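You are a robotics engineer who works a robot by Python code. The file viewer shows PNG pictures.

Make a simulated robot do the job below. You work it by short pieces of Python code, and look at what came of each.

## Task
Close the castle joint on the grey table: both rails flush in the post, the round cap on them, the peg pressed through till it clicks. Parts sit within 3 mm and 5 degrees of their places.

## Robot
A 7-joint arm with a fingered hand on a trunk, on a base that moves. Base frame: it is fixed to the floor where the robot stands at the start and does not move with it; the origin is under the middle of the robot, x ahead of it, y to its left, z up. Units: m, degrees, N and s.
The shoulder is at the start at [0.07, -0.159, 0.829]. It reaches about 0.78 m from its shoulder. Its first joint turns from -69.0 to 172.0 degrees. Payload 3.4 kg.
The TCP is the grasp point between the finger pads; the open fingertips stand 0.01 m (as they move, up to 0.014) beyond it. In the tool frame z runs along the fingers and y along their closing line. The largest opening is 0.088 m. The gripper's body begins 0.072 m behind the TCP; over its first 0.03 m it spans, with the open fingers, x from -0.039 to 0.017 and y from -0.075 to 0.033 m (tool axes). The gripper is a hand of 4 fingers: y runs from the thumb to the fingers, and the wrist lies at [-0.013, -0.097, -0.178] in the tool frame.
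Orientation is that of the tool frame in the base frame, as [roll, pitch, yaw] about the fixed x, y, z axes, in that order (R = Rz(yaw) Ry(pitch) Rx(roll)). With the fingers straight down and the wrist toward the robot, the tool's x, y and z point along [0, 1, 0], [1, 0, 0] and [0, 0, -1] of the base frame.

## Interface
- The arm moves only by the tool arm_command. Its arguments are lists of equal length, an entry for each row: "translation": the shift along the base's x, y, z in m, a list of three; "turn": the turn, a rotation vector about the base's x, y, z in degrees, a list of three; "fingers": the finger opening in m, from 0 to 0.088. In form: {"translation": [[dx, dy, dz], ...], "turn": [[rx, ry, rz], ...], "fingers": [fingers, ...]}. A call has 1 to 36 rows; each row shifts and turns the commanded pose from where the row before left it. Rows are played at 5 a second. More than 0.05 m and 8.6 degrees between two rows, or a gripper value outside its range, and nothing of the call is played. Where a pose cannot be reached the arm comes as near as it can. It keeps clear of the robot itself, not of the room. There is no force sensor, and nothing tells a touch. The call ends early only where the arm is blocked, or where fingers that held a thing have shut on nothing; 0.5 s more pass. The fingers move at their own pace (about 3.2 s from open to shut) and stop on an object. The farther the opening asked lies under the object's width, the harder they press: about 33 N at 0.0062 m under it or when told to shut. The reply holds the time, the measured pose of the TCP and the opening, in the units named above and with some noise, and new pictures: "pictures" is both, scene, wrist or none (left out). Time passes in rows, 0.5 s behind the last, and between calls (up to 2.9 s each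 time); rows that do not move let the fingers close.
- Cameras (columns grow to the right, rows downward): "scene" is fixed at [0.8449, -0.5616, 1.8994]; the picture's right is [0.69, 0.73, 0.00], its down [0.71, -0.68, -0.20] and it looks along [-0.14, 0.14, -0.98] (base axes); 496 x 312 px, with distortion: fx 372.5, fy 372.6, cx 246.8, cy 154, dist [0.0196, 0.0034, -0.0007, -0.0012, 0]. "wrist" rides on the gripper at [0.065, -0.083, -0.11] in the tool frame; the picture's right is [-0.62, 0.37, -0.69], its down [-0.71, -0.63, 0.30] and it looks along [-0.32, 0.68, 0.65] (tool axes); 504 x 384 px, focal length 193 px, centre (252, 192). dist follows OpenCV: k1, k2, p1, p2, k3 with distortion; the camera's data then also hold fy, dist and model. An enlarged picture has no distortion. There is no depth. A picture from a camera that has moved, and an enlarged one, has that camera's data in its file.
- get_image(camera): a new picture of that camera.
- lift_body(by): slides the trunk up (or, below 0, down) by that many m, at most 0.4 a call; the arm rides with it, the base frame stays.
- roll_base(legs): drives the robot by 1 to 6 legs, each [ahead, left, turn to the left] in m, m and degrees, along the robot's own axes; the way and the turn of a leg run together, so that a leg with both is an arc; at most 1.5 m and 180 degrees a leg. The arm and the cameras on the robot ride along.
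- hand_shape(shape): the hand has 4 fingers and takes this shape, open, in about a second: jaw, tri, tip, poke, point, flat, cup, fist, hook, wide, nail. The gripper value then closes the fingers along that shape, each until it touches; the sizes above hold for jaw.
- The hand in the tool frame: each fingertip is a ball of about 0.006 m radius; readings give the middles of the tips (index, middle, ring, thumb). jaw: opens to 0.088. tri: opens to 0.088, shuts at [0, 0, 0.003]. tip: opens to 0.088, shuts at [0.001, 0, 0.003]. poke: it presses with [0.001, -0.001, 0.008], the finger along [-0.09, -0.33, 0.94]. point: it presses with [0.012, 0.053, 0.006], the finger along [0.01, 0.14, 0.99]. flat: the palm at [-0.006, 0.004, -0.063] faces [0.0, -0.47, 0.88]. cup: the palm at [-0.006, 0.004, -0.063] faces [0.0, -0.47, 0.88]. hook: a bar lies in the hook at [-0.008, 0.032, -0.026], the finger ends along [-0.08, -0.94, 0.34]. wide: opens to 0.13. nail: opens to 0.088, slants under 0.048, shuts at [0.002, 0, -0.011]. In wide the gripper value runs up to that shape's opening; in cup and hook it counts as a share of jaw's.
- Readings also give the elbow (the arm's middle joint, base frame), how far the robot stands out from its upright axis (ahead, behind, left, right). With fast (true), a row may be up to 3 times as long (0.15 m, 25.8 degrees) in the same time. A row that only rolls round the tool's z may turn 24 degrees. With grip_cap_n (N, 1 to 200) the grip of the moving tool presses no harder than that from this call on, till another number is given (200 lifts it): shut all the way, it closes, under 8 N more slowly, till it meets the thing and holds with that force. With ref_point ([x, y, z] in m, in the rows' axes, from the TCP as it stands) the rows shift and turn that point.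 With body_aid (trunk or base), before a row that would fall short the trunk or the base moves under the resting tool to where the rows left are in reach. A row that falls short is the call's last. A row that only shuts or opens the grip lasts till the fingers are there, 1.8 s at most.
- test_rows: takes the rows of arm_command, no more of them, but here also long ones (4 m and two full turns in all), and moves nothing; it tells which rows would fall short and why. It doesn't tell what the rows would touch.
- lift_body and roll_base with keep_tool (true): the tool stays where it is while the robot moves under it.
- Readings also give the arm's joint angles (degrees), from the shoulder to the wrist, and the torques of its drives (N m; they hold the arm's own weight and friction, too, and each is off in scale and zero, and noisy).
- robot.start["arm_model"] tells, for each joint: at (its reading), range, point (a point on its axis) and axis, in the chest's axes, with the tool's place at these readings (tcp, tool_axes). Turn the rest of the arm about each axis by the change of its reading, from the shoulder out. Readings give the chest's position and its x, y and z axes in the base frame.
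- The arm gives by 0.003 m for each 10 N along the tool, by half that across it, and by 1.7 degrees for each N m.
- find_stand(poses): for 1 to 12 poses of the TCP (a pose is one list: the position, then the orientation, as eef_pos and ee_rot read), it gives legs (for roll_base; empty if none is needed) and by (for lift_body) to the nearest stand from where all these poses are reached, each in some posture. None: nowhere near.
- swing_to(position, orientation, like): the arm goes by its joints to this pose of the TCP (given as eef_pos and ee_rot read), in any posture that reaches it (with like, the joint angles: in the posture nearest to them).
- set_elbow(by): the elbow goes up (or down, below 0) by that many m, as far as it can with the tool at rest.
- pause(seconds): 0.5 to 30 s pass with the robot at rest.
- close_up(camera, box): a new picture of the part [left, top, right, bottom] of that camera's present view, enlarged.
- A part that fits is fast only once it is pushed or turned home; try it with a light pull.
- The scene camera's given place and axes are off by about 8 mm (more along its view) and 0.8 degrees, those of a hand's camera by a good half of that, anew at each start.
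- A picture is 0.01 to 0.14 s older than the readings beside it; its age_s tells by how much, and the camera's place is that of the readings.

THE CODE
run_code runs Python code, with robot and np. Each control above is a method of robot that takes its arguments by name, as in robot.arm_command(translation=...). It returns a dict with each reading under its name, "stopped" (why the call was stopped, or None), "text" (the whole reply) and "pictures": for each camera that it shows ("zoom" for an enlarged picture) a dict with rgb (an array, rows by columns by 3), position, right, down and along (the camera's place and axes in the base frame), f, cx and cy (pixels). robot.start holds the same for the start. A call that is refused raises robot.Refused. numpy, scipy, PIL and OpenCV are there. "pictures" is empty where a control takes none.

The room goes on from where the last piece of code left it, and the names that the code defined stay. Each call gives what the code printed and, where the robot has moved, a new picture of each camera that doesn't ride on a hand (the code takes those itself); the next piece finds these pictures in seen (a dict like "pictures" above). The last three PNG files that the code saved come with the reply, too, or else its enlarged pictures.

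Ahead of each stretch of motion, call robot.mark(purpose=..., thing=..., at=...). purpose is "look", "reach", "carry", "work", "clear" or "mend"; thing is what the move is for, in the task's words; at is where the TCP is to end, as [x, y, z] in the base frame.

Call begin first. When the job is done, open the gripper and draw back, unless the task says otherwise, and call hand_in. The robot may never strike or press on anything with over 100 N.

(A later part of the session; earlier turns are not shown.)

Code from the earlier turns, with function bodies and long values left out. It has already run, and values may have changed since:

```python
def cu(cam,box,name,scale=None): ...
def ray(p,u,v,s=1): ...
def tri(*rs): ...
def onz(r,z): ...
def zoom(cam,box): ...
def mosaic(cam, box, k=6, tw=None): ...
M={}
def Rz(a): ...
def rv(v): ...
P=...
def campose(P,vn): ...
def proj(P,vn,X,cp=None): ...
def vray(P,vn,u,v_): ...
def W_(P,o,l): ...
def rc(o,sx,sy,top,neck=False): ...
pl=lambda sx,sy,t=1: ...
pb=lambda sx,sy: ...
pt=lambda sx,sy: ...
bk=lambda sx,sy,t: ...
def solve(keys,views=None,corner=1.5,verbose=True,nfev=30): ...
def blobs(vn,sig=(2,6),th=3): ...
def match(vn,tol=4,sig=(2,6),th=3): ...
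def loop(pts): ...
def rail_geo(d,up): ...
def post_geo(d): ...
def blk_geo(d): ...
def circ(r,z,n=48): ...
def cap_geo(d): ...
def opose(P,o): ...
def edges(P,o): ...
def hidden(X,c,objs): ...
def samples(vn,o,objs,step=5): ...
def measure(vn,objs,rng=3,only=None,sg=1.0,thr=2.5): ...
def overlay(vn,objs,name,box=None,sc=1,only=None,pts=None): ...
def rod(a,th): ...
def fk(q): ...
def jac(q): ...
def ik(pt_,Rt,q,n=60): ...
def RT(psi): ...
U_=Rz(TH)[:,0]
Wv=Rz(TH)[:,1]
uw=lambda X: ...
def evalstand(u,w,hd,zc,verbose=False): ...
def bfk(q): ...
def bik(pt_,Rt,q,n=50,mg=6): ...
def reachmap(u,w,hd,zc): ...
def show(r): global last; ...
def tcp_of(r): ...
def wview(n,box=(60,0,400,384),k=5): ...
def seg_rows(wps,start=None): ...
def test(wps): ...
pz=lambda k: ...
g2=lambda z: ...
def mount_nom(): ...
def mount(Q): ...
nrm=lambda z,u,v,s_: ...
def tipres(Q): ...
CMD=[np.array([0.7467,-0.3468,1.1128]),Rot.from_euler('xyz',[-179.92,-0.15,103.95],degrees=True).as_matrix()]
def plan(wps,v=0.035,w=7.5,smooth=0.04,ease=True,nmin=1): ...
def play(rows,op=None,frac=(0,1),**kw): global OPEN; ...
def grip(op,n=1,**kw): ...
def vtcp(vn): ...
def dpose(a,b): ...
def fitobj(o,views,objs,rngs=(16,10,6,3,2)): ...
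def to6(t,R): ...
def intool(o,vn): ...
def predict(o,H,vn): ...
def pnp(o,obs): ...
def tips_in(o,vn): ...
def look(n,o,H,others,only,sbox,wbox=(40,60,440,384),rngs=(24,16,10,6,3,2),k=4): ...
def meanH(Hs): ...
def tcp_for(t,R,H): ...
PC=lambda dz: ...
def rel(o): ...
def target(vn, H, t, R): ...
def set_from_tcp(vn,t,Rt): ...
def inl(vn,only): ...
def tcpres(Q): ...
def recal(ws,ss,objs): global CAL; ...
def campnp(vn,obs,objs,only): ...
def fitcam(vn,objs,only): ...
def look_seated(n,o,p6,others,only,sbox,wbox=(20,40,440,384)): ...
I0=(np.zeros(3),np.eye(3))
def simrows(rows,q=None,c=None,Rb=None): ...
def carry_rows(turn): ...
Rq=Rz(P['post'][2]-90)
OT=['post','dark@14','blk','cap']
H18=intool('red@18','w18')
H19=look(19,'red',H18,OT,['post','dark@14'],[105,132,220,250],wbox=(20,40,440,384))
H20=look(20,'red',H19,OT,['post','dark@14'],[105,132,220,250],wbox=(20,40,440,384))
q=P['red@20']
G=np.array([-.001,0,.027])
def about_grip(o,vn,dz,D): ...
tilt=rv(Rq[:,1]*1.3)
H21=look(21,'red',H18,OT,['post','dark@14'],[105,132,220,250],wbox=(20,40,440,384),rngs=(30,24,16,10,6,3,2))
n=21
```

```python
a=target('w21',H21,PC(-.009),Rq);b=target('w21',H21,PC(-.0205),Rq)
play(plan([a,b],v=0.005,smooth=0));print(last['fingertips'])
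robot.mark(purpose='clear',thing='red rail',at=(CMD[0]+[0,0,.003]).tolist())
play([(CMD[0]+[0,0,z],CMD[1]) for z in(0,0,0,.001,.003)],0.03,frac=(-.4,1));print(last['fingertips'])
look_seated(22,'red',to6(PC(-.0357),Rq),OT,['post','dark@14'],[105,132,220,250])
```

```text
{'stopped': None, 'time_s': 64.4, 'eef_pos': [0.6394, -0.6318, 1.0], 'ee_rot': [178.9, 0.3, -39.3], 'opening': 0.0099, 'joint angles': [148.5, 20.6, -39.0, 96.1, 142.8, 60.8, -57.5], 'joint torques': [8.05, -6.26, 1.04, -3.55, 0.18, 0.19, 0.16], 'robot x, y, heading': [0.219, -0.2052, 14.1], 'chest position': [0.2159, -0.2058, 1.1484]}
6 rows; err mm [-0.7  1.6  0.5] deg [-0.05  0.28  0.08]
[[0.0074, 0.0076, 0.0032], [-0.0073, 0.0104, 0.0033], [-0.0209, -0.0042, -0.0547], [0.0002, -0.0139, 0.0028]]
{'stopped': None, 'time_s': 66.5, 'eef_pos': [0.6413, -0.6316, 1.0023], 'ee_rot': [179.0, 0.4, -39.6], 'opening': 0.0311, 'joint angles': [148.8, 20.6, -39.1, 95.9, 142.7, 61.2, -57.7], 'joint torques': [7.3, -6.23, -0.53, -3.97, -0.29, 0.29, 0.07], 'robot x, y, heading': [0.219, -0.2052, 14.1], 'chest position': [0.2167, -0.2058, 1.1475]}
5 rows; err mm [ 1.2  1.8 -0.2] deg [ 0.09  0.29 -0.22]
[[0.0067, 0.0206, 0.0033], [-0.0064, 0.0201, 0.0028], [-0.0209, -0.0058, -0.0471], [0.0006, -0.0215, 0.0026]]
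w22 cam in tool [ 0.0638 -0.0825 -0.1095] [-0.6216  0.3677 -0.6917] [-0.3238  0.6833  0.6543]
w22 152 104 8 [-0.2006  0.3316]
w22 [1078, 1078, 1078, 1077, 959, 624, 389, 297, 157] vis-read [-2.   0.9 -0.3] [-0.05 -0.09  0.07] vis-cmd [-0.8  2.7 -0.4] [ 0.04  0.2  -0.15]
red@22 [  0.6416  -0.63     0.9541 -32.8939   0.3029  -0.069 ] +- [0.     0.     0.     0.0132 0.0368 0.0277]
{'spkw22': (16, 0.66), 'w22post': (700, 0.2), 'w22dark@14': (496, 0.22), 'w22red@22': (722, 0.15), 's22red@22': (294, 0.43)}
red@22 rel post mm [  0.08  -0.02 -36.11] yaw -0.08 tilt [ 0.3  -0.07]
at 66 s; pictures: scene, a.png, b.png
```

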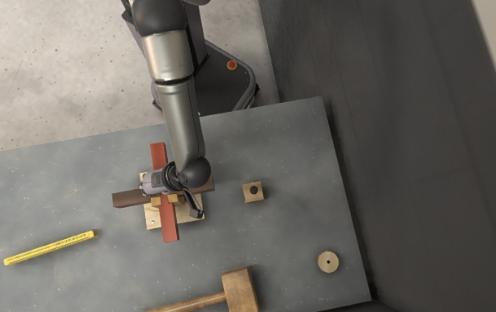

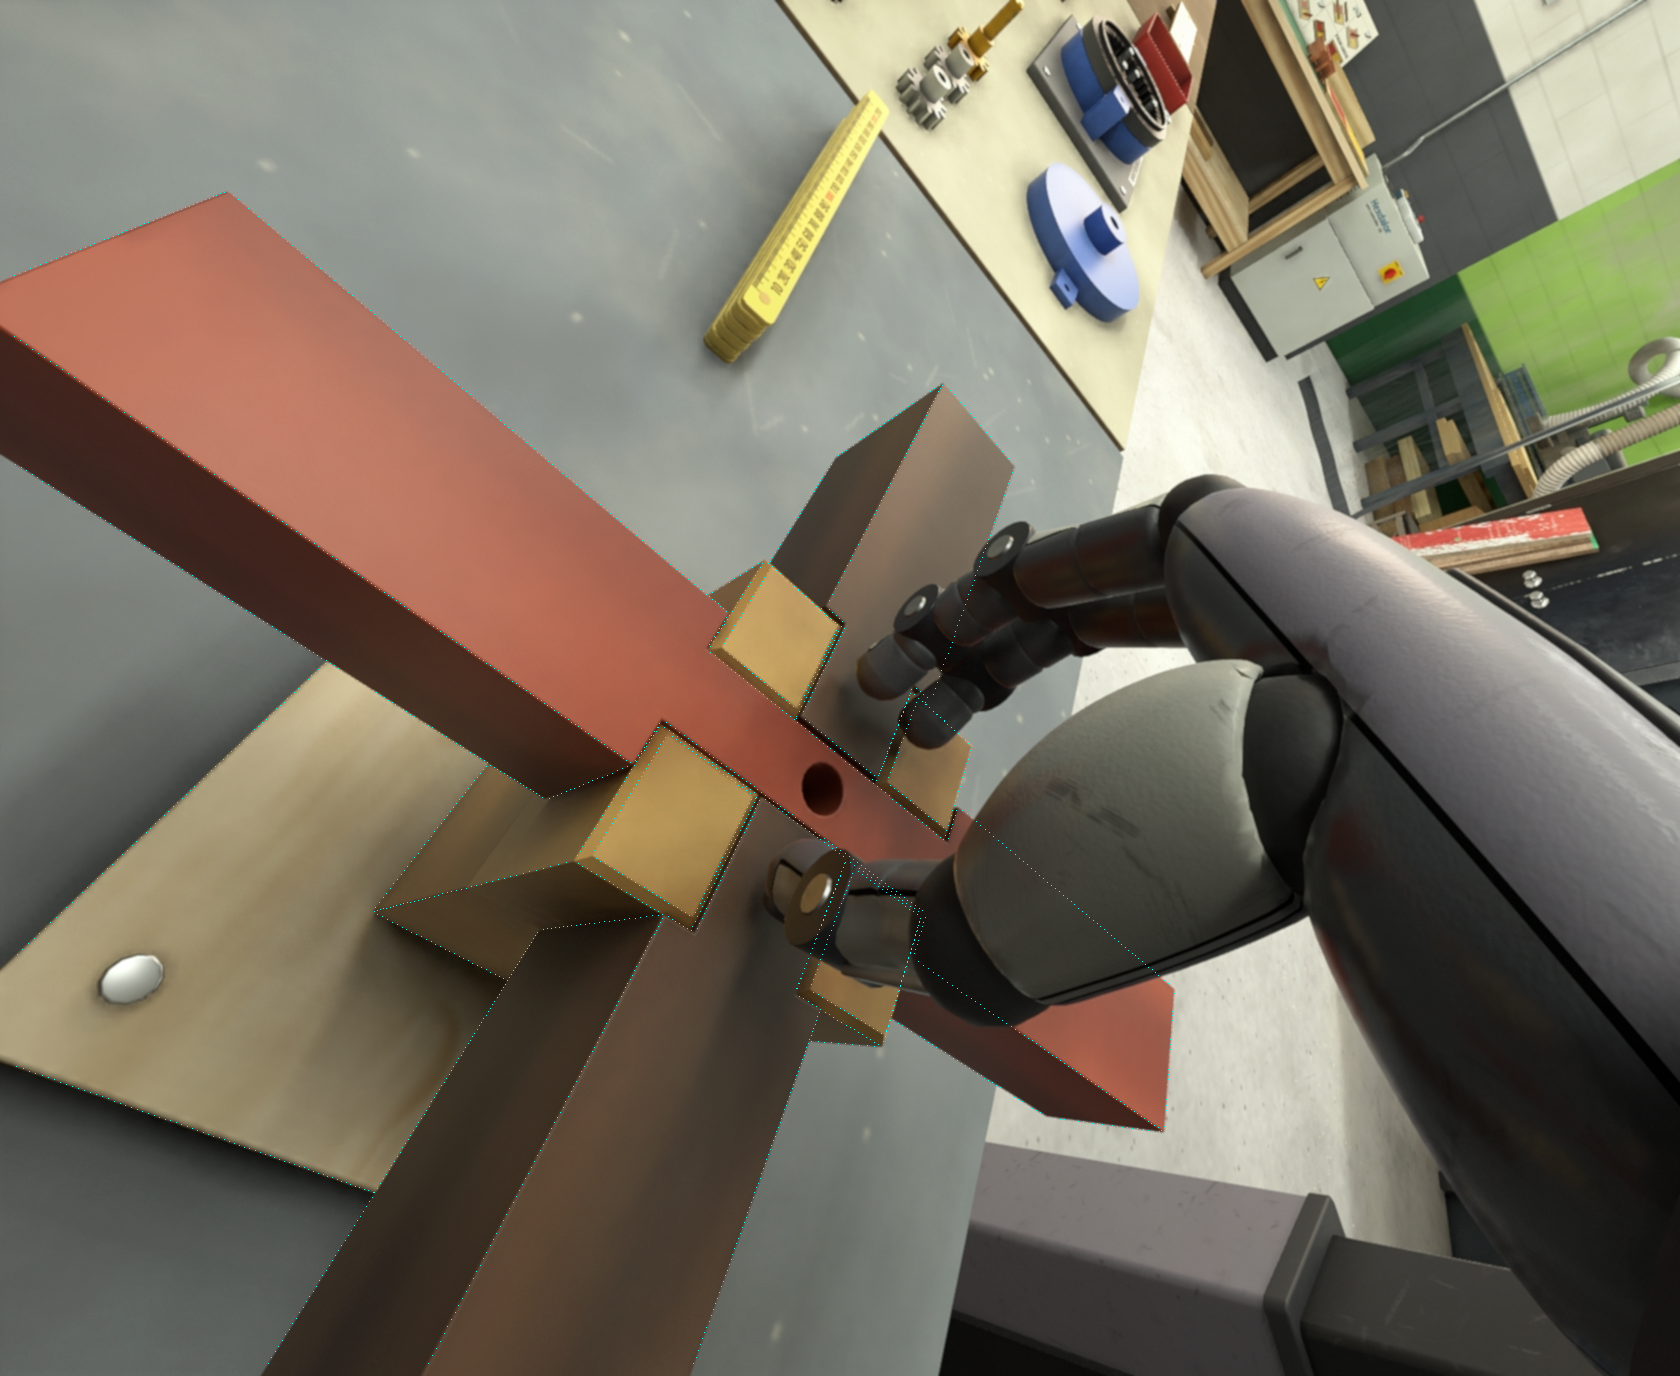

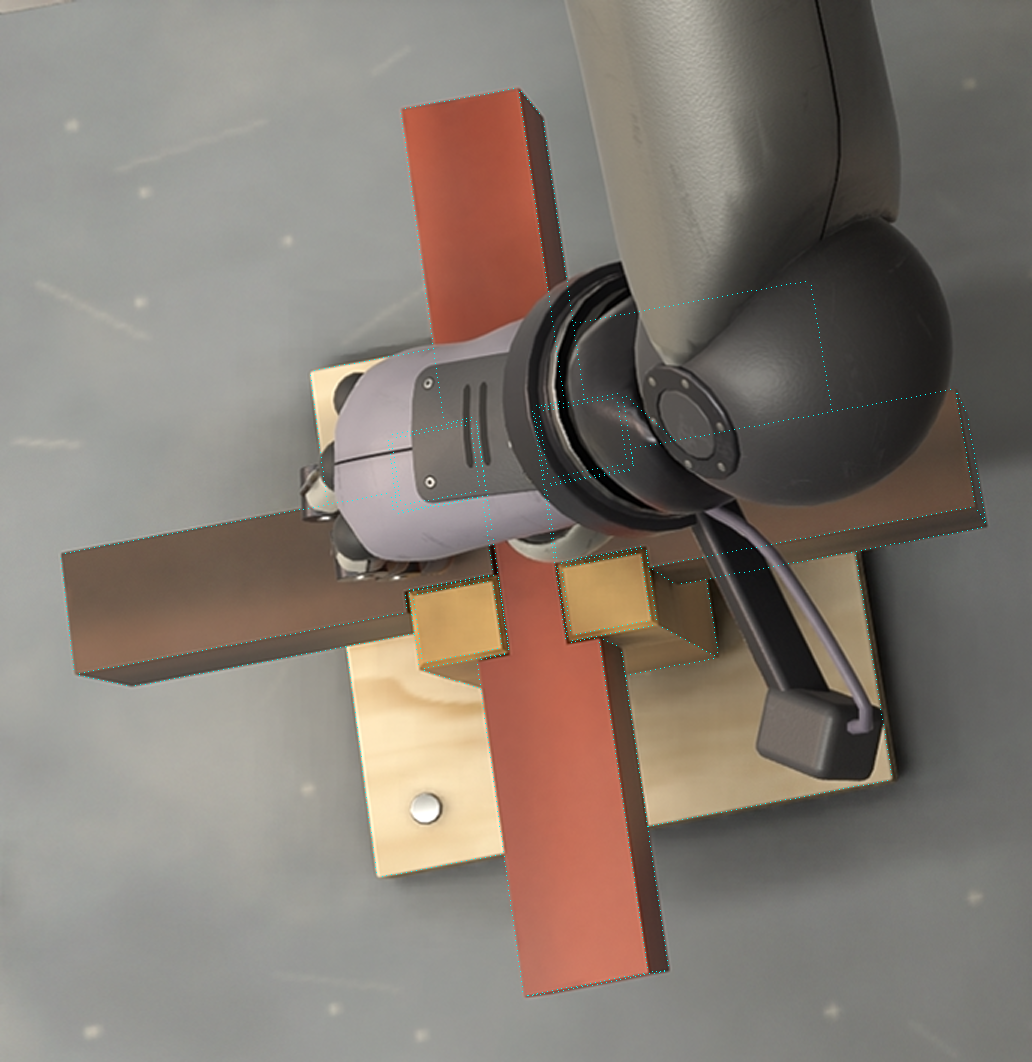

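```python
def interp_rows(wps,start):
    old=list(CMD);CMD[:]=start
    try: return plan(wps,smooth=0,ease=False)
    finally: CMD[:]=old
Xc=W_(P,'cap',[0,0,.0105])[0];Xk=W_(P,'blk',[0,0,.1])[0]
c0=np.array(last['chest position']);R0=Rz(14)
up=(CMD[0]+[0,0,.03],CMD[1]);q0=simrows([up])[-1,:7]
for u,w,hd in[(.375,-.05,38),(.37,-.03,32),(.375,-.04,35)]:
  c=u*U_+w*Wv+[0,0,1.148];Rb=Rz(hd);st=[Rb@R0.T@(up[0]-c0)+c,Rb@R0.T@up[1]]
  for pc,pp in[(-30,-60),(-30,-90),(-30,-110)]:
    print((u,w,hd),pc,pp);q=q0;cur=st
    for name,wps in[('cap',[(Xc+[0,0,.05],RT(pc)),(Xc,RT(pc))]),('place',[(Xc+[0,0,.05],RT(pc)),(PC(.05),RT(pp)),(PC(.011),RT(pp))]),('peg',[(PC(.06),RT(pp)),(Xk+[0,0,.08],RT(pp)),(Xk,RT(pp))]),('hi',[(Xk+[0,0,.08],RT(pp)),(PC(.125),RT(pp))]),('lo',[(PC(.03),RT(pp))])]:
        o=simrows(interp_rows(wps,cur),q,c,Rb);q=o[-1,:7];cur=list(wps[-1]);print('  ',name,q.round(0),'maxerr',o[:,7].max().round(1),'minj6',np.abs(o[:,5]).min().round())
```

```text
(0.375, -0.05, 38) -30 -60
   cap [ 102.   55.   18.   40.  113.   34. -123.] maxerr 0.0 minj6 34.0
   place [144.  18. -99. 136. 109. -33. -88.] maxerr 0.1 minj6 1.0
   peg [115. -12. -68. 129.  94. -27. -23.] maxerr 0.0 minj6 27.0
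   hi [ 146.    4. -112.  128.   68.  -40.  -53.] maxerr 0.0 minj6 28.0
   lo [ 146.   15. -101.  135.  101.  -31.  -83.] maxerr 0.0 minj6 31.0
(0.375, -0.05, 38) -30 -90
   cap [ 102.   55.   18.   40.  113.   34. -123.] maxerr 0.0 minj6 34.0
   place [161.  14. -88. 133. 125.   8. -83.] maxerr 0.0 minj6 8.0
   peg [148.  14. -43. 118. 133.  35. -54.] maxerr 2.3 minj6 18.0
   hi [ 170.   -2.  -89.  125.  149.   32. -117.] maxerr 10.0 minj6 32.0
   lo [163.  11. -89. 132. 138.  12. -97.] maxerr 1.4 minj6 12.0
(0.375, -0.05, 38) -30 -110
   cap [ 102.   55.   18.   40.  113.   34. -123.] maxerr 0.0 minj6 34.0
   place [162.  16. -83. 127. 136.  26. -74.] maxerr 0.0 minj6 26.0
   peg [149.  22. -39. 110. 138.  52. -44.] maxerr 0.0 minj6 32.0
   hi [170.   2. -86. 120. 146.  45. -95.] maxerr 1.9 minj6 45.0
   lo [162.  13. -84. 127. 141.  28. -81.] maxerr 0.0 minj6 28.0
(0.37, -0.03, 32) -30 -60
   cap [  98.   50.   24.   38.  113.   35. -125.] maxerr 0.0 minj6 35.0
   place [147.  15. -94. 135. 108. -30. -90.] maxerr 0.2 minj6 1.0
   peg [121. -14. -62. 128.  92. -22. -24.] maxerr 0.0 minj6 22.0
   hi [ 150.    0. -105.  127.   63.  -36.  -50.] maxerr 0.0 minj6 23.0
   lo [152.  11. -95. 134.  99. -25. -84.] maxerr 0.0 minj6 25.0
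(0.37, -0.03, 32) -30 -90
   cap [  98.   50.   24.   38.  113.   35. -125.] maxerr 0.0 minj6 35.0
   place [161.  13. -82. 132. 125.   9. -82.] maxerr 0.0 minj6 9.0
   peg [148.  12. -38. 118. 131.  36. -54.] maxerr 1.9 minj6 19.0
   hi [ 170.   -2.  -84.  124.  149.   32. -117.] maxerr 10.6 minj6 32.0
   lo [162.  10. -83. 131. 138.  12. -97.] maxerr 1.1 minj6 12.0
(0.37, -0.03, 32) -30 -110
   cap [  98.   50.   24.   38.  113.   35. -125.] maxerr 0.0 minj6 35.0
   place [161.  15. -77. 126. 134.  27. -73.] maxerr 0.0 minj6 27.0
   peg [148.  20. -33. 109. 137.  53. -44.] maxerr 0.0 minj6 33.0
   hi [170.   2. -80. 119. 146.  46. -94.] maxerr 2.2 minj6 46.0
   lo [161.  12. -78. 125. 141.  28. -80.] maxerr 0.0 minj6 28.0
(0.375, -0.04, 35) -30 -60
   cap [ 101.   52.   19.   41.  112.   34. -122.] maxerr 0.0 minj6 34.0
   place [143.  16. -97. 136. 109. -34. -88.] maxerr 0.1 minj6 0.0
   peg [117. -14. -66. 129.  94. -26. -23.] maxerr 0.0 minj6 26.0
   hi [ 148.    2. -109.  128.   66.  -38.  -53.] maxerr 0.0 minj6 27.0
   lo [148.  13. -99. 135. 100. -29. -84.] maxerr 0.0 minj6 29.0
(0.375, -0.04, 35) -30 -90
   cap [ 101.   52.   19.   41.  112.   34. -122.] maxerr 0.0 minj6 34.0
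   place [161.  13. -85. 133. 125.   8. -82.] maxerr 0.0 minj6 8.0
   peg [148.  13. -40. 119. 132.  35. -54.] maxerr 2.3 minj6 18.0
   hi [ 170.   -3.  -87.  125.  149.   31. -117.] maxerr 10.3 minj6 31.0
   lo [162.  10. -86. 132. 138.  11. -97.] maxerr 1.3 minj6 11.0
(0.375, -0.04, 35) -30 -110
   cap [ 101.   52.   19.   41.  112.   34. -122.] maxerr 0.0 minj6 34.0
   place [161.  15. -80. 127. 135.  26. -73.] maxerr 0.0 minj6 26.0
   peg [149.  21. -36. 110. 138.  52. -44.] maxerr 0.0 minj6 32.0
   hi [170.   1. -83. 120. 146.  45. -95.] maxerr 2.1 minj6 45.0
   lo [162.  12. -81. 127. 141.  28. -81.] maxerr 0.0 minj6 28.0
at 66 s; pictures: none, as the robot has not moved
```

```python
robot.mark(purpose='clear',thing='red rail',at=(CMD[0]+[0,0,.035]).tolist())
play(plan([(CMD[0]+[0,0,.035],CMD[1])],v=0.02),0.05)
robot.mark(purpose='reach',thing='round cap',at=Xc.tolist())
show(robot.roll_base(legs=[[0.068,-0.042,17]]));print(last['text'])
CMD[:]=tcp_of(last);print(uw(np.array(last['chest position'])))
test([(Xc+[0,0,.05],RT(-30)),(Xc,RT(-30)),(Xc+[0,0,.13],RT(-35)),(PC(.05),RT(-110)),(PC(.011),RT(-110)),(PC(.05),RT(-110)),(Xk+[0,0,.06],RT(-110)),(Xk,RT(-110)),(Xk+[0,0,.1],RT(-110)),(PC(.125),RT(-110)),(PC(.03),RT(-110))])
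```

```text
{'stopped': None, 'time_s': 67.6, 'eef_pos': [0.6401, -0.6332, 1.0387], 'ee_rot': [179.0, 0.4, -39.6], 'opening': 0.0476, 'joint angles': [153.1, 19.5, -39.9, 94.5, 142.4, 65.9, -60.5], 'joint torques': [7.07, -6.12, -0.74, -4.31, -0.35, 0.28, 0.1], 'robot x, y, heading': [0.219, -0.2052, 14.1], 'chest position': [0.2165, -0.2057, 1.1475]}
4 rows; err mm [-0.   0.2  1.2] deg [ 0.09  0.29 -0.22]
{'stopped': None, 'time_s': 69.4, 'eef_pos': [0.8273, -0.4984, 1.0376], 'ee_rot': [179.0, 0.4, -22.4], 'opening': 0.0477, 'joint angles': [153.2, 19.4, -39.9, 94.7, 142.4, 65.9, -60.5], 'joint torques': [6.4, -5.4, -0.37, -4.41, -0.34, 0.22, 0.07], 'robot x, y, heading': [0.2933, -0.2158, 31.2], 'chest position': [0.2972, -0.2154, 1.1478]}
time_s: 69.4
eef_pos: [0.8273, -0.4984, 1.0376]
ee_rot: [179.0, 0.4, -22.4]
opening: 0.0477
shape: tri
fingertips: [[0.0074, 0.0307, 0.003], [-0.0074, 0.0306, 0.0024], [-0.0206, -0.0054, -0.0456], [-0.0003, -0.0326, 0.002]]
joint angles: [153.2, 19.4, -39.9, 94.7, 142.4, 65.9, -60.5]
joint torques: [6.4, -5.4, -0.37, -4.41, -0.34, 0.22, 0.07]
elbow: [0.6093, -0.3376, 1.3678]
trunk travel left (down, up): [-0.771, 0.069]
robot x, y, heading: [0.2933, -0.2158, 31.2]
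stands out: [0.448, 0.26, 0.261, 0.561]
chest position: [0.2972, -0.2154, 1.1478]
chest axes: [[0.8548, 0.519, -0.0009], [-0.519, 0.8548, 0.0018], [0.0017, -0.001, 1.0]]
[ 0.3665 -0.0199]
every row is in reach
fingertips at the last pose, as now bent (base frame): [[0.638, -0.661, 1.017], [0.624, -0.657, 1.017], [0.623, -0.618, 1.066], [0.652, -0.6, 1.018]]
at 69 s; pictures: scene
```

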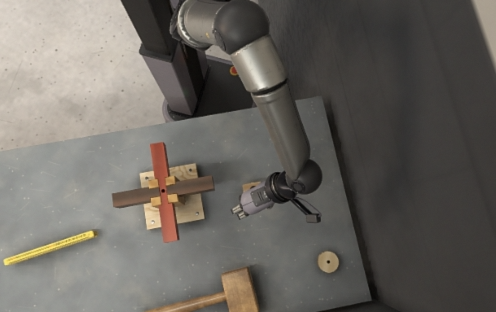

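```python
M['s23']=mosaic('scene',[122,164,205,216]);OT=['post','dark@14','red@22','blk']
overlay('s23',OT,'b',sc=2)
Rc=RT(-30)
play(plan([(Xc+[-.01,0,.07],Rc),(Xc+[0,0,.028],Rc)],smooth=0.025),0.076);print(last['fingertips'])
wview('w24',(20,40,440,384),k=4);fitcam('w24',OT+['cap'],['cap']);tips_in('cap','w24');overlay('w24',['cap'],'a')
```

```text
{'stopped': None, 'time_s': 72.8, 'eef_pos': [1.0689, -0.4396, 0.8868], 'ee_rot': [-179.9, -0.3, 60.2], 'opening': 0.0746, 'joint angles': [107.9, 46.5, 6.8, 43.0, 125.6, 32.4, -128.5], 'joint torques': [10.43, -2.97, 1.32, -4.5, -0.22, -0.28, 0.14], 'robot x, y, heading': [0.2933, -0.2159, 31.2], 'chest position': [0.2973, -0.2159, 1.1474]}
15 rows; err mm [-1.9 -0.1 -2.2] deg [ 0.31 -0.06  0.2 ]
[[0.0076, 0.0438, 0.0033], [-0.0072, 0.0437, 0.0035], [-0.0206, -0.0054, -0.0456], [-0.0001, -0.0454, 0.0021]]
w24 cam in tool [ 0.0646 -0.0826 -0.1093] [-0.6194  0.3671 -0.6939] [-0.3253  0.6845  0.6525]
w24 152 49 12 [-0.7732 -0.4778]
w24 [159, 159, 159, 159, 159, 159, 159, 159, 159] vis-read [-0.3  0.4  0.2] [-0.1  -0.02 -0.02] vis-cmd [-2.3  0.4 -2. ] [ 0.21 -0.09  0.18]
tcp [-0.0023  0.0004  0.0365] 
tips [[ 0.0395 -0.0148  0.0332]
 [ 0.0321 -0.0276  0.0329]
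 [-0.0173 -0.015   0.082 ]
 [-0.0417  0.0229  0.0344]]
at 73 s; pictures: scene, b.png, a.png
```

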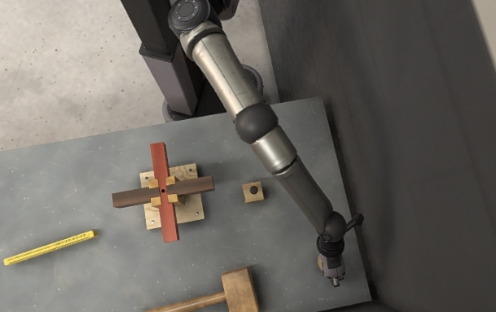

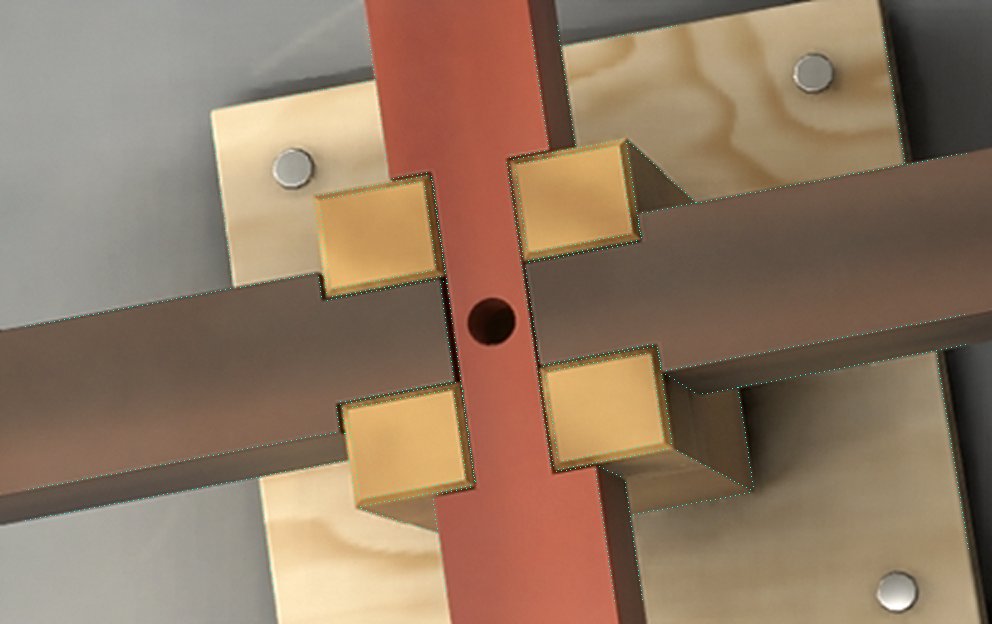

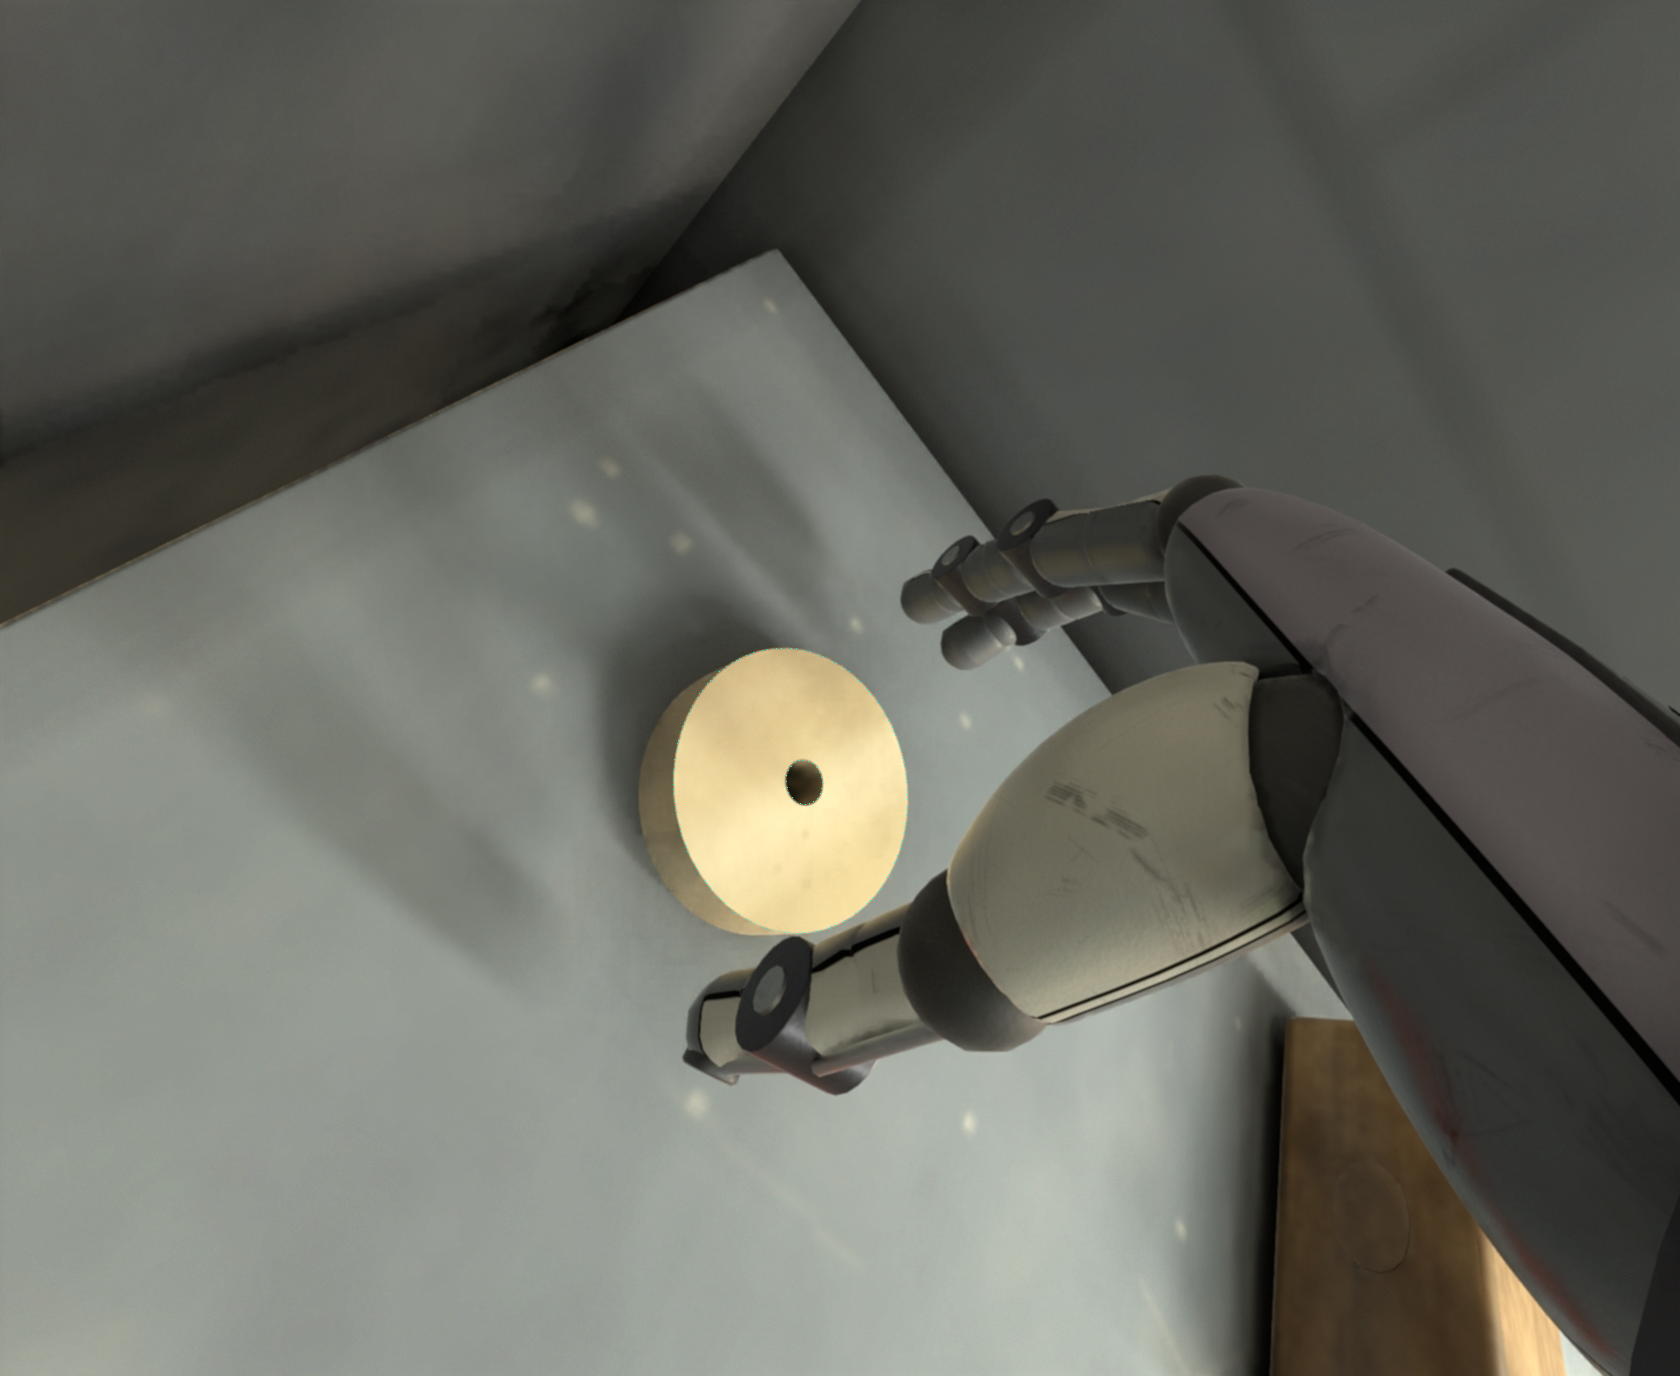

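```python
def cap_geo(d):
    r=d[0]*.985
    return np.array(circ(d[0],d[1],72)+circ(d[2],d[1],24)+circ(d[0],0,72)),np.array([([-r*np.cos(a),-r*np.sin(a),0],[r*np.cos(a),r*np.sin(a),d[1]]) for a in np.radians([10,25,45,65,80])])
Xc=W_(P,'cap',[0,0,.011])[0]
play(plan([target('w24',I0,Xc+Rc[:,1]*.001,Rc)],v=0.011),0.068)
grip(0.04,grip_cap_n=9)
wview('w25',(120,120,360,320),k=4);overlay('w25',['cap'],'c')
assert 0.046<last['opening']<0.058
tt,Rt=tcp_of(last);Hc=(np.array([0,-.001,tt[2]-P['tz'][0]]),Rc.T)
robot.mark(purpose='carry',thing='round cap',at=PC(.011).tolist())
Rp=RT(-110);off=CMD[0]-tt;X=PC(.011+.008)+Rp[:,1]*.001+off;c_=CMD[0]
rows=plan([(c_+[0,0,.03],CMD[1]),(np.r_[c_[:2]*.7+X[:2]*.3,1.02],RT(-42)),(X+[0,0,.028],Rp),(X,Rp)],v=0.032,w=7,smooth=0.02)
play(rows);print(last['fingertips'])
wview('w26',(20,40,440,384),k=4);M['s26']=mosaic('scene',[122,164,205,216]);predict('cap@26',Hc,'w26');A=OT+['cap@26']
fitcam('w26',A,OT[:3]);predict('cap@26',Hc,'w26');fitobj('cap@26',['w26','s26'],A,(12,8,5,3,2));rel('cap@26')
overlay('w26',A,'a',(450,500,1150,1100),1.5);overlay('s26',A,'b',sc=2)
```

```text
{'stopped': None, 'time_s': 74.8, 'eef_pos': [1.0747, -0.4402, 0.862], 'ee_rot': [-179.8, 0.3, 59.7], 'opening': 0.0705, 'joint angles': [98.4, 45.7, 12.8, 34.3, 128.9, 33.5, -131.9], 'joint torques': [11.04, -1.06, 0.86, -4.63, -0.21, -0.26, 0.11], 'robot x, y, heading': [0.2933, -0.2158, 31.2], 'chest position': [0.2972, -0.2157, 1.1473]}
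5 rows; err mm [ 0.7  0.2 -1.5] deg [ 0.05  0.24 -0.12]
{'stopped': None, 'time_s': 76.3, 'eef_pos': [1.0748, -0.4402, 0.8622], 'ee_rot': [-179.8, 0.3, 59.7], 'opening': 0.0483, 'joint angles': [98.4, 45.7, 12.8, 34.3, 128.9, 33.5, -131.9], 'joint torques': [11.01, -1.15, 1.03, -4.58, -0.19, -0.21, 0.16], 'robot x, y, heading': [0.2933, -0.2158, 31.2], 'chest position': [0.2972, -0.2157, 1.1474]}
1 rows; err mm [ 0.8  0.2 -1.3] deg [ 0.05  0.24 -0.12]
[[0.0072, 0.0286, 0.0042], [-0.0071, 0.0293, 0.004], [-0.0211, -0.0057, -0.0511], [0.0003, -0.033, 0.0025]]
w25 cam in tool [ 0.0642 -0.0835 -0.1101] [-0.6207  0.3697 -0.6914] [-0.3215  0.6842  0.6545]
{'stopped': None, 'time_s': 81.6, 'eef_pos': [0.6394, -0.6319, 1.0107], 'ee_rot': [-180.0, -0.2, -20.0], 'opening': 0.0484, 'joint angles': [161.2, 14.2, -78.2, 124.7, 138.1, 26.9, -78.5], 'joint torques': [1.13, -6.13, -0.98, -3.77, -0.17, 0.16, 0.13], 'robot x, y, heading': [0.2933, -0.2159, 31.2], 'chest position': [0.295, -0.2159, 1.148]}
20 rows; err mm [-1.  -0.7  0.2] deg [-0.07 -0.19 -0.  ]
[[0.008, 0.0296, 0.0034], [-0.0071, 0.0293, 0.004], [-0.0206, -0.0039, -0.0546], [-0.0009, -0.0337, 0.0031]]
w26 cam in tool [ 0.0654 -0.0827 -0.1108] [-0.6183  0.3715 -0.6927] [-0.3225  0.6838  0.6545]
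w26 152 101 11 [-0.6185  1.3033]
w26 [1425, 1424, 1424, 1424, 1424, 1424, 1424, 996, 735] vis-read [-0.3  0.5 -0.1] [ 0.14 -0.01  0.07] vis-cmd [-1.3 -0.1  0.2] [ 0.07 -0.2   0.07]
cap@26 [  0.6385  -0.6293   0.9989 -79.2184   0.7407   0.599 ] +- [0.0001 0.0001 0.0001 2.9346 0.1459 0.2134]
{'spkw26': (22, 1.11), 'w26post': (538, 0.22), 'w26dark@14': (366, 0.19), 'w26red@22': (646, 0.13), 'w26cap@26': (171, 0.2), 's26cap@26': (65, 0.25)}
cap@26 rel post mm [-0.99  2.91  8.75] yaw 43.6 tilt [0.74 0.6 ]
at 82 s; pictures: scene, c.png, a.png, b.png
```

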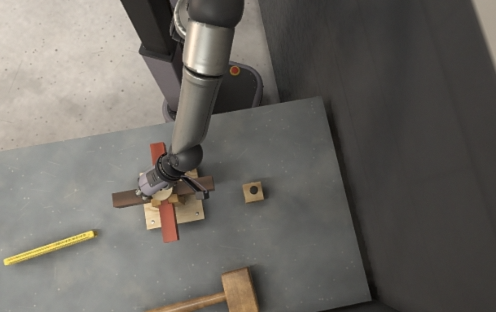

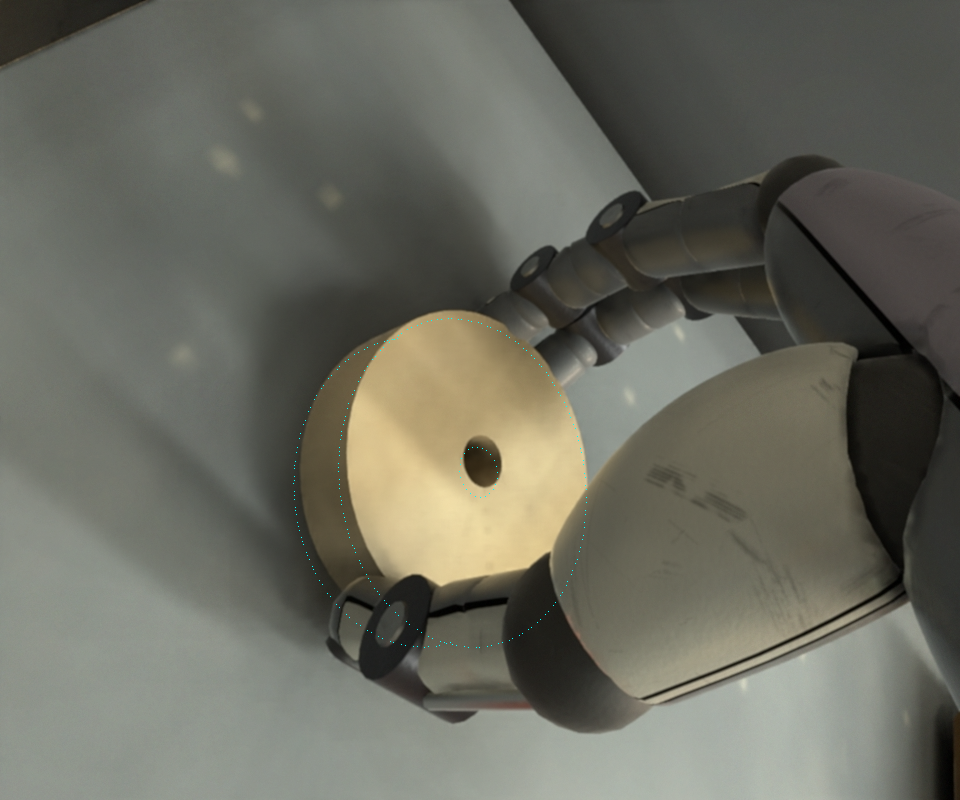

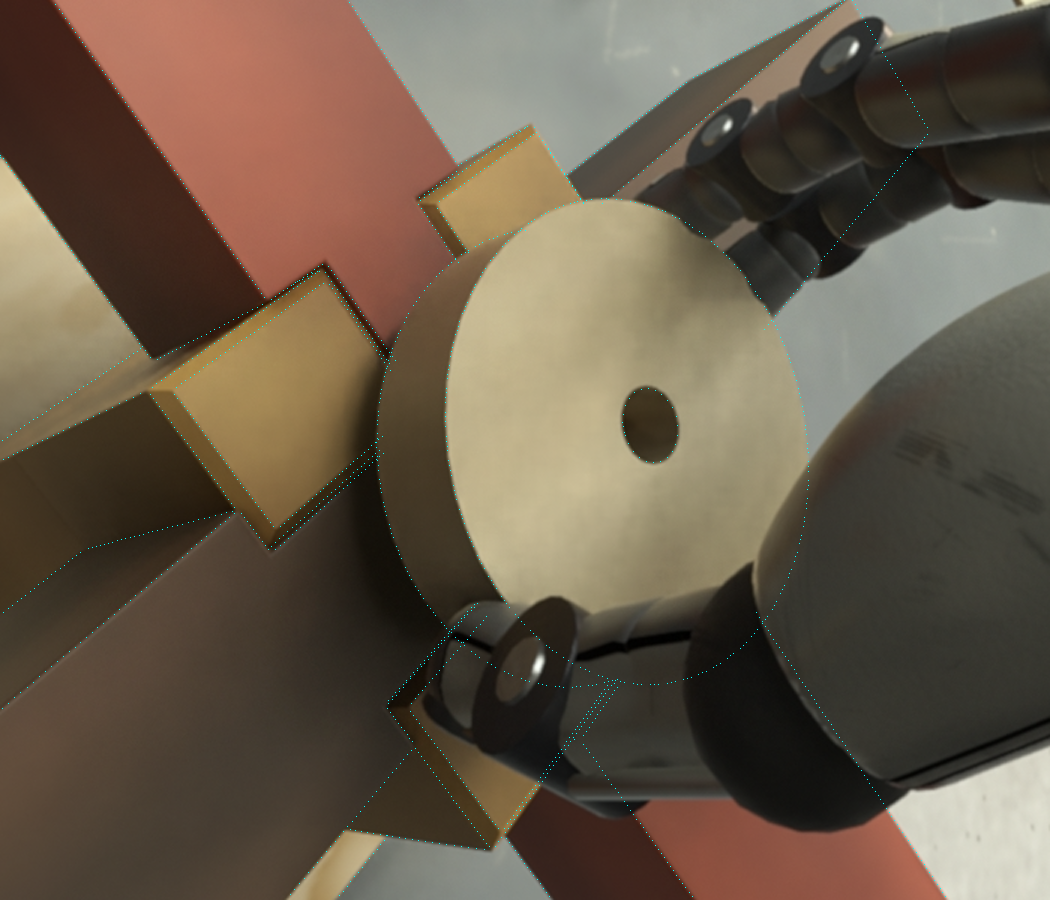

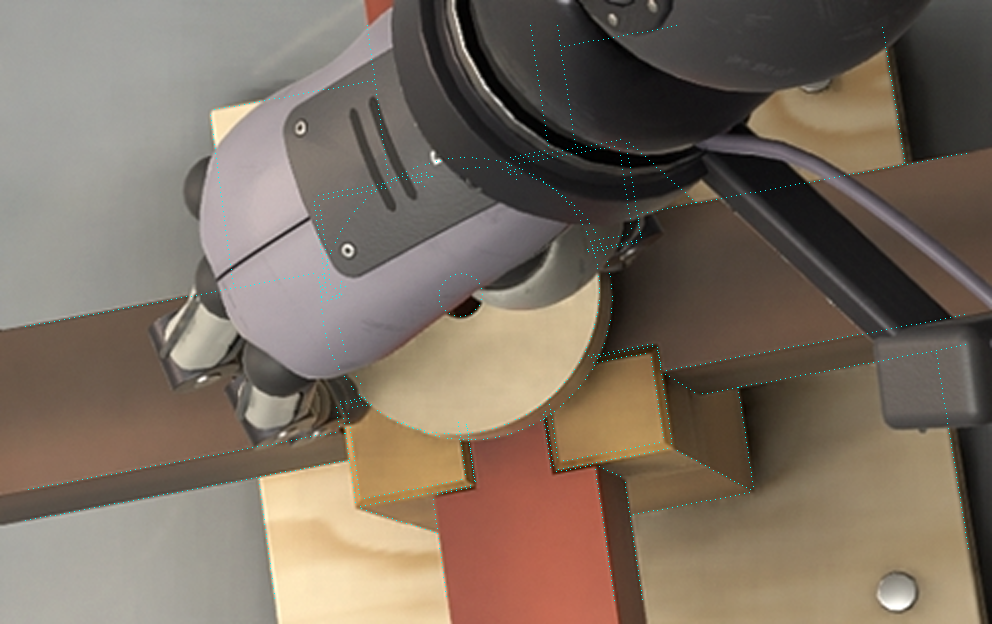

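```python
def lookcap(n,H):
    wn,sn,on='w%d'%n,'s%d'%n,'cap@%d'%n
    wview(wn,(20,40,440,384),k=4);M[sn]=mosaic('scene',[122,164,205,216]);predict(on,H,wn);A=OT+[on]
    fitcam(wn,A,OT[:3]);predict(on,H,wn);fitobj(on,[wn,sn],A,(12,8,5,3,2));rel(on)
    overlay(wn,A,'a',(450,500,1150,1100),1.2);overlay(sn,A,'b',sc=1.5);return intool(on,wn)
H26=intool('cap@26','w26')
play(plan([target('w26',H26,PC(.0015),Rz(P['cap@26'][3]))],v=0.004))
H27=lookcap(27,H26)
```

```text
{'stopped': None, 'time_s': 82.7, 'eef_pos': [0.6447, -0.6316, 1.0041], 'ee_rot': [179.3, 0.3, -19.9], 'opening': 0.0484, 'joint angles': [159.0, 15.3, -77.1, 124.3, 137.9, 26.2, -76.8], 'joint torques': [1.35, -5.94, -1.02, -3.78, -0.22, 0.11, 0.15], 'robot x, y, heading': [0.2933, -0.2158, 31.2], 'chest position': [0.295, -0.2159, 1.148]}
4 rows; err mm [1.2 0.2 0.9] deg [ 0.17 -0.09  0.1 ]
w27 cam in tool [ 0.0646 -0.0807 -0.1088] [-0.6197  0.3675 -0.6934] [-0.3252  0.6839  0.6531]
w27 152 89 11 [-0.2968  1.3548]
w27 [1379, 1376, 1376, 1376, 1376, 1373, 810, 799, 703] vis-read [-2.1  0.1 -1. ] [ 0.07 -0.09 -0.02] vis-cmd [-0.9  0.3 -0.1] [ 0.24 -0.19  0.08]
cap@27 [  0.6421  -0.6296   0.9914 -71.8438   0.1233  -0.0074] +- [0.0001 0.0001 0.0001 3.0218 0.1375 0.2273]
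{'spkw27': (22, 1.24), 'w27post': (454, 0.16), 'w27dark@14': (366, 0.15), 'w27red@22': (649, 0.13), 'w27cap@27': (156, 0.17), 's27cap@27': (62, 0.21)}
cap@27 rel post mm [ 0.69 -0.28  1.18] yaw -39.03 tilt [ 0.12 -0.01]
at 83 s; pictures: scene, a.png, b.png
```

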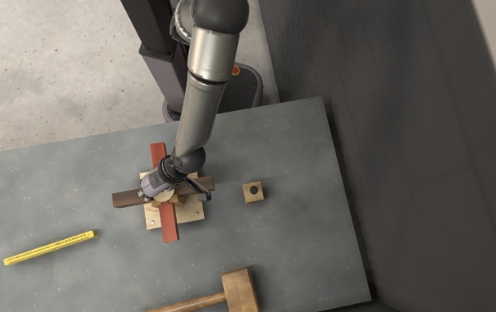

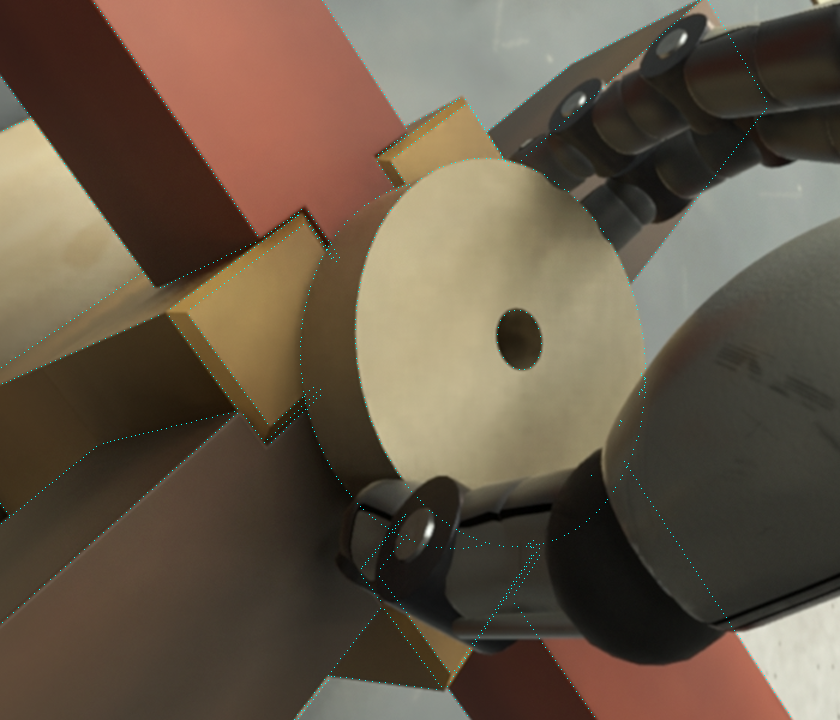

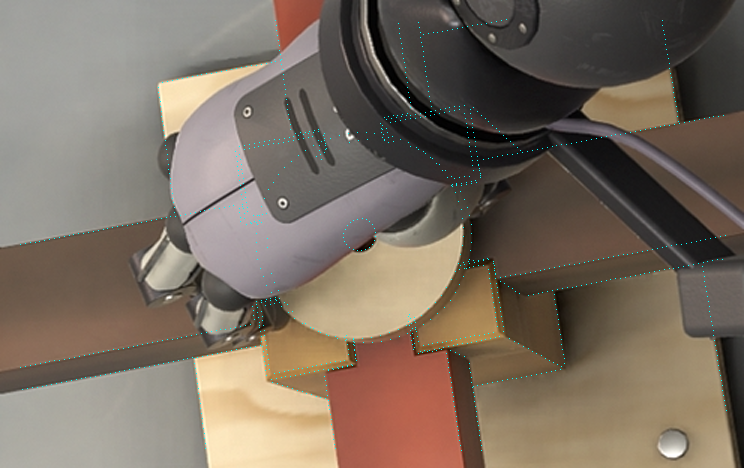

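```python
a=target('w27',H27,PC(.0004),Rz(P['cap@27'][3]));a=(a[0],CMD[1])
play([a,(a[0]-[0,0,.0011],a[1])])
H28=lookcap(28,H27)
if np.linalg.norm(P['cap@28'][:2]-P['post'][:2])<.0012:
    robot.mark(purpose='clear',thing='round cap',at=(CMD[0]+[0,0,.03]).tolist())
    grip(0.072);H29=lookcap(29,H28)
```

```text
{'stopped': None, 'time_s': 83.4, 'eef_pos': [0.6431, -0.6317, 1.0011], 'ee_rot': [179.3, 0.3, -19.9], 'opening': 0.0485, 'joint angles': [158.9, 15.6, -77.2, 124.3, 137.7, 25.9, -76.7], 'joint torques': [1.63, -5.37, -1.01, -2.8, -0.17, 0.0, 0.12], 'robot x, y, heading': [0.2933, -0.2159, 31.2], 'chest position': [0.2948, -0.2158, 1.148]}
2 rows; err mm [ 0.2  0.5 -0.2] deg [ 0.17 -0.09  0.1 ]
w28 cam in tool [ 0.065  -0.081  -0.1106] [-0.6201  0.3663 -0.6937] [-0.3247  0.6851  0.652 ]
w28 152 93 9 [-0.6626  1.1565]
w28 [1436, 1433, 1432, 1432, 1432, 1168, 848, 686, 193] vis-read [-1.3 -0.6  0.8] [ 0.08 -0.09 -0.02] vis-cmd [-1.1 -0.1  0.5] [ 0.25 -0.19  0.08]
cap@28 [  0.6415  -0.6305   0.9906 -66.3302  -0.2416  -0.3961] +- [0.0001 0.0001 0.0001 2.4481 0.1376 0.2379]
{'spkw28': (18, 1.2), 'w28post': (527, 0.19), 'w28dark@14': (366, 0.18), 'w28red@22': (667, 0.13), 'w28cap@28': (164, 0.15), 's28cap@28': (61, 0.22)}
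cap@28 rel post mm [-0.33 -0.22  0.46] yaw -33.52 tilt [-0.24 -0.4 ]
{'stopped': None, 'time_s': 84.8, 'eef_pos': [0.6428, -0.6323, 1.0007], 'ee_rot': [179.3, 0.3, -19.9], 'opening': 0.0734, 'joint angles': [158.7, 15.7, -77.2, 124.3, 137.7, 25.8, -76.6], 'joint torques': [2.15, -6.73, -1.59, -3.57, -0.22, 0.09, 0.06], 'robot x, y, heading': [0.2933, -0.2158, 31.2], 'chest position': [0.295, -0.2158, 1.148]}
1 rows; err mm [-0.1 -0.1 -0.6] deg [ 0.17 -0.09  0.1 ]
[[0.0082, 0.0412, 0.0037], [-0.0069, 0.0412, 0.0034], [-0.0216, -0.0062, -0.0472], [-0.0003, -0.0429, 0.0027]]
w29 cam in tool [ 0.0659 -0.0823 -0.1106] [-0.6222  0.3671 -0.6914] [-0.3239  0.6833  0.6543]
w29 152 93 9 [-0.7621  0.9754]
w29 [1373, 1373, 1373, 1372, 1371, 1371, 1043, 735, 654] vis-read [-0.8  0.3  0.4] [ 0.07 -0.1  -0.  ] vis-cmd [-0.8  0.2 -0.2] [ 0.24 -0.2   0.1 ]
cap@29 [  0.6418  -0.6297   0.9902 -63.4332   0.3659   0.0163] +- [0.0001 0.0001 0.0001 2.3369 0.1366 0.2214]
{'spkw29': (18, 1.17), 'w29post': (490, 0.21), 'w29dark@14': (349, 0.19), 'w29red@22': (660, 0.12), 'w29cap@29': (176, 0.15), 's29cap@29': (58, 0.25)}
cap@29 rel post mm [ 0.45 -0.02  0.08] yaw -30.62 tilt [0.37 0.02]
at 85 s; pictures: scene, a.png, b.png
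```

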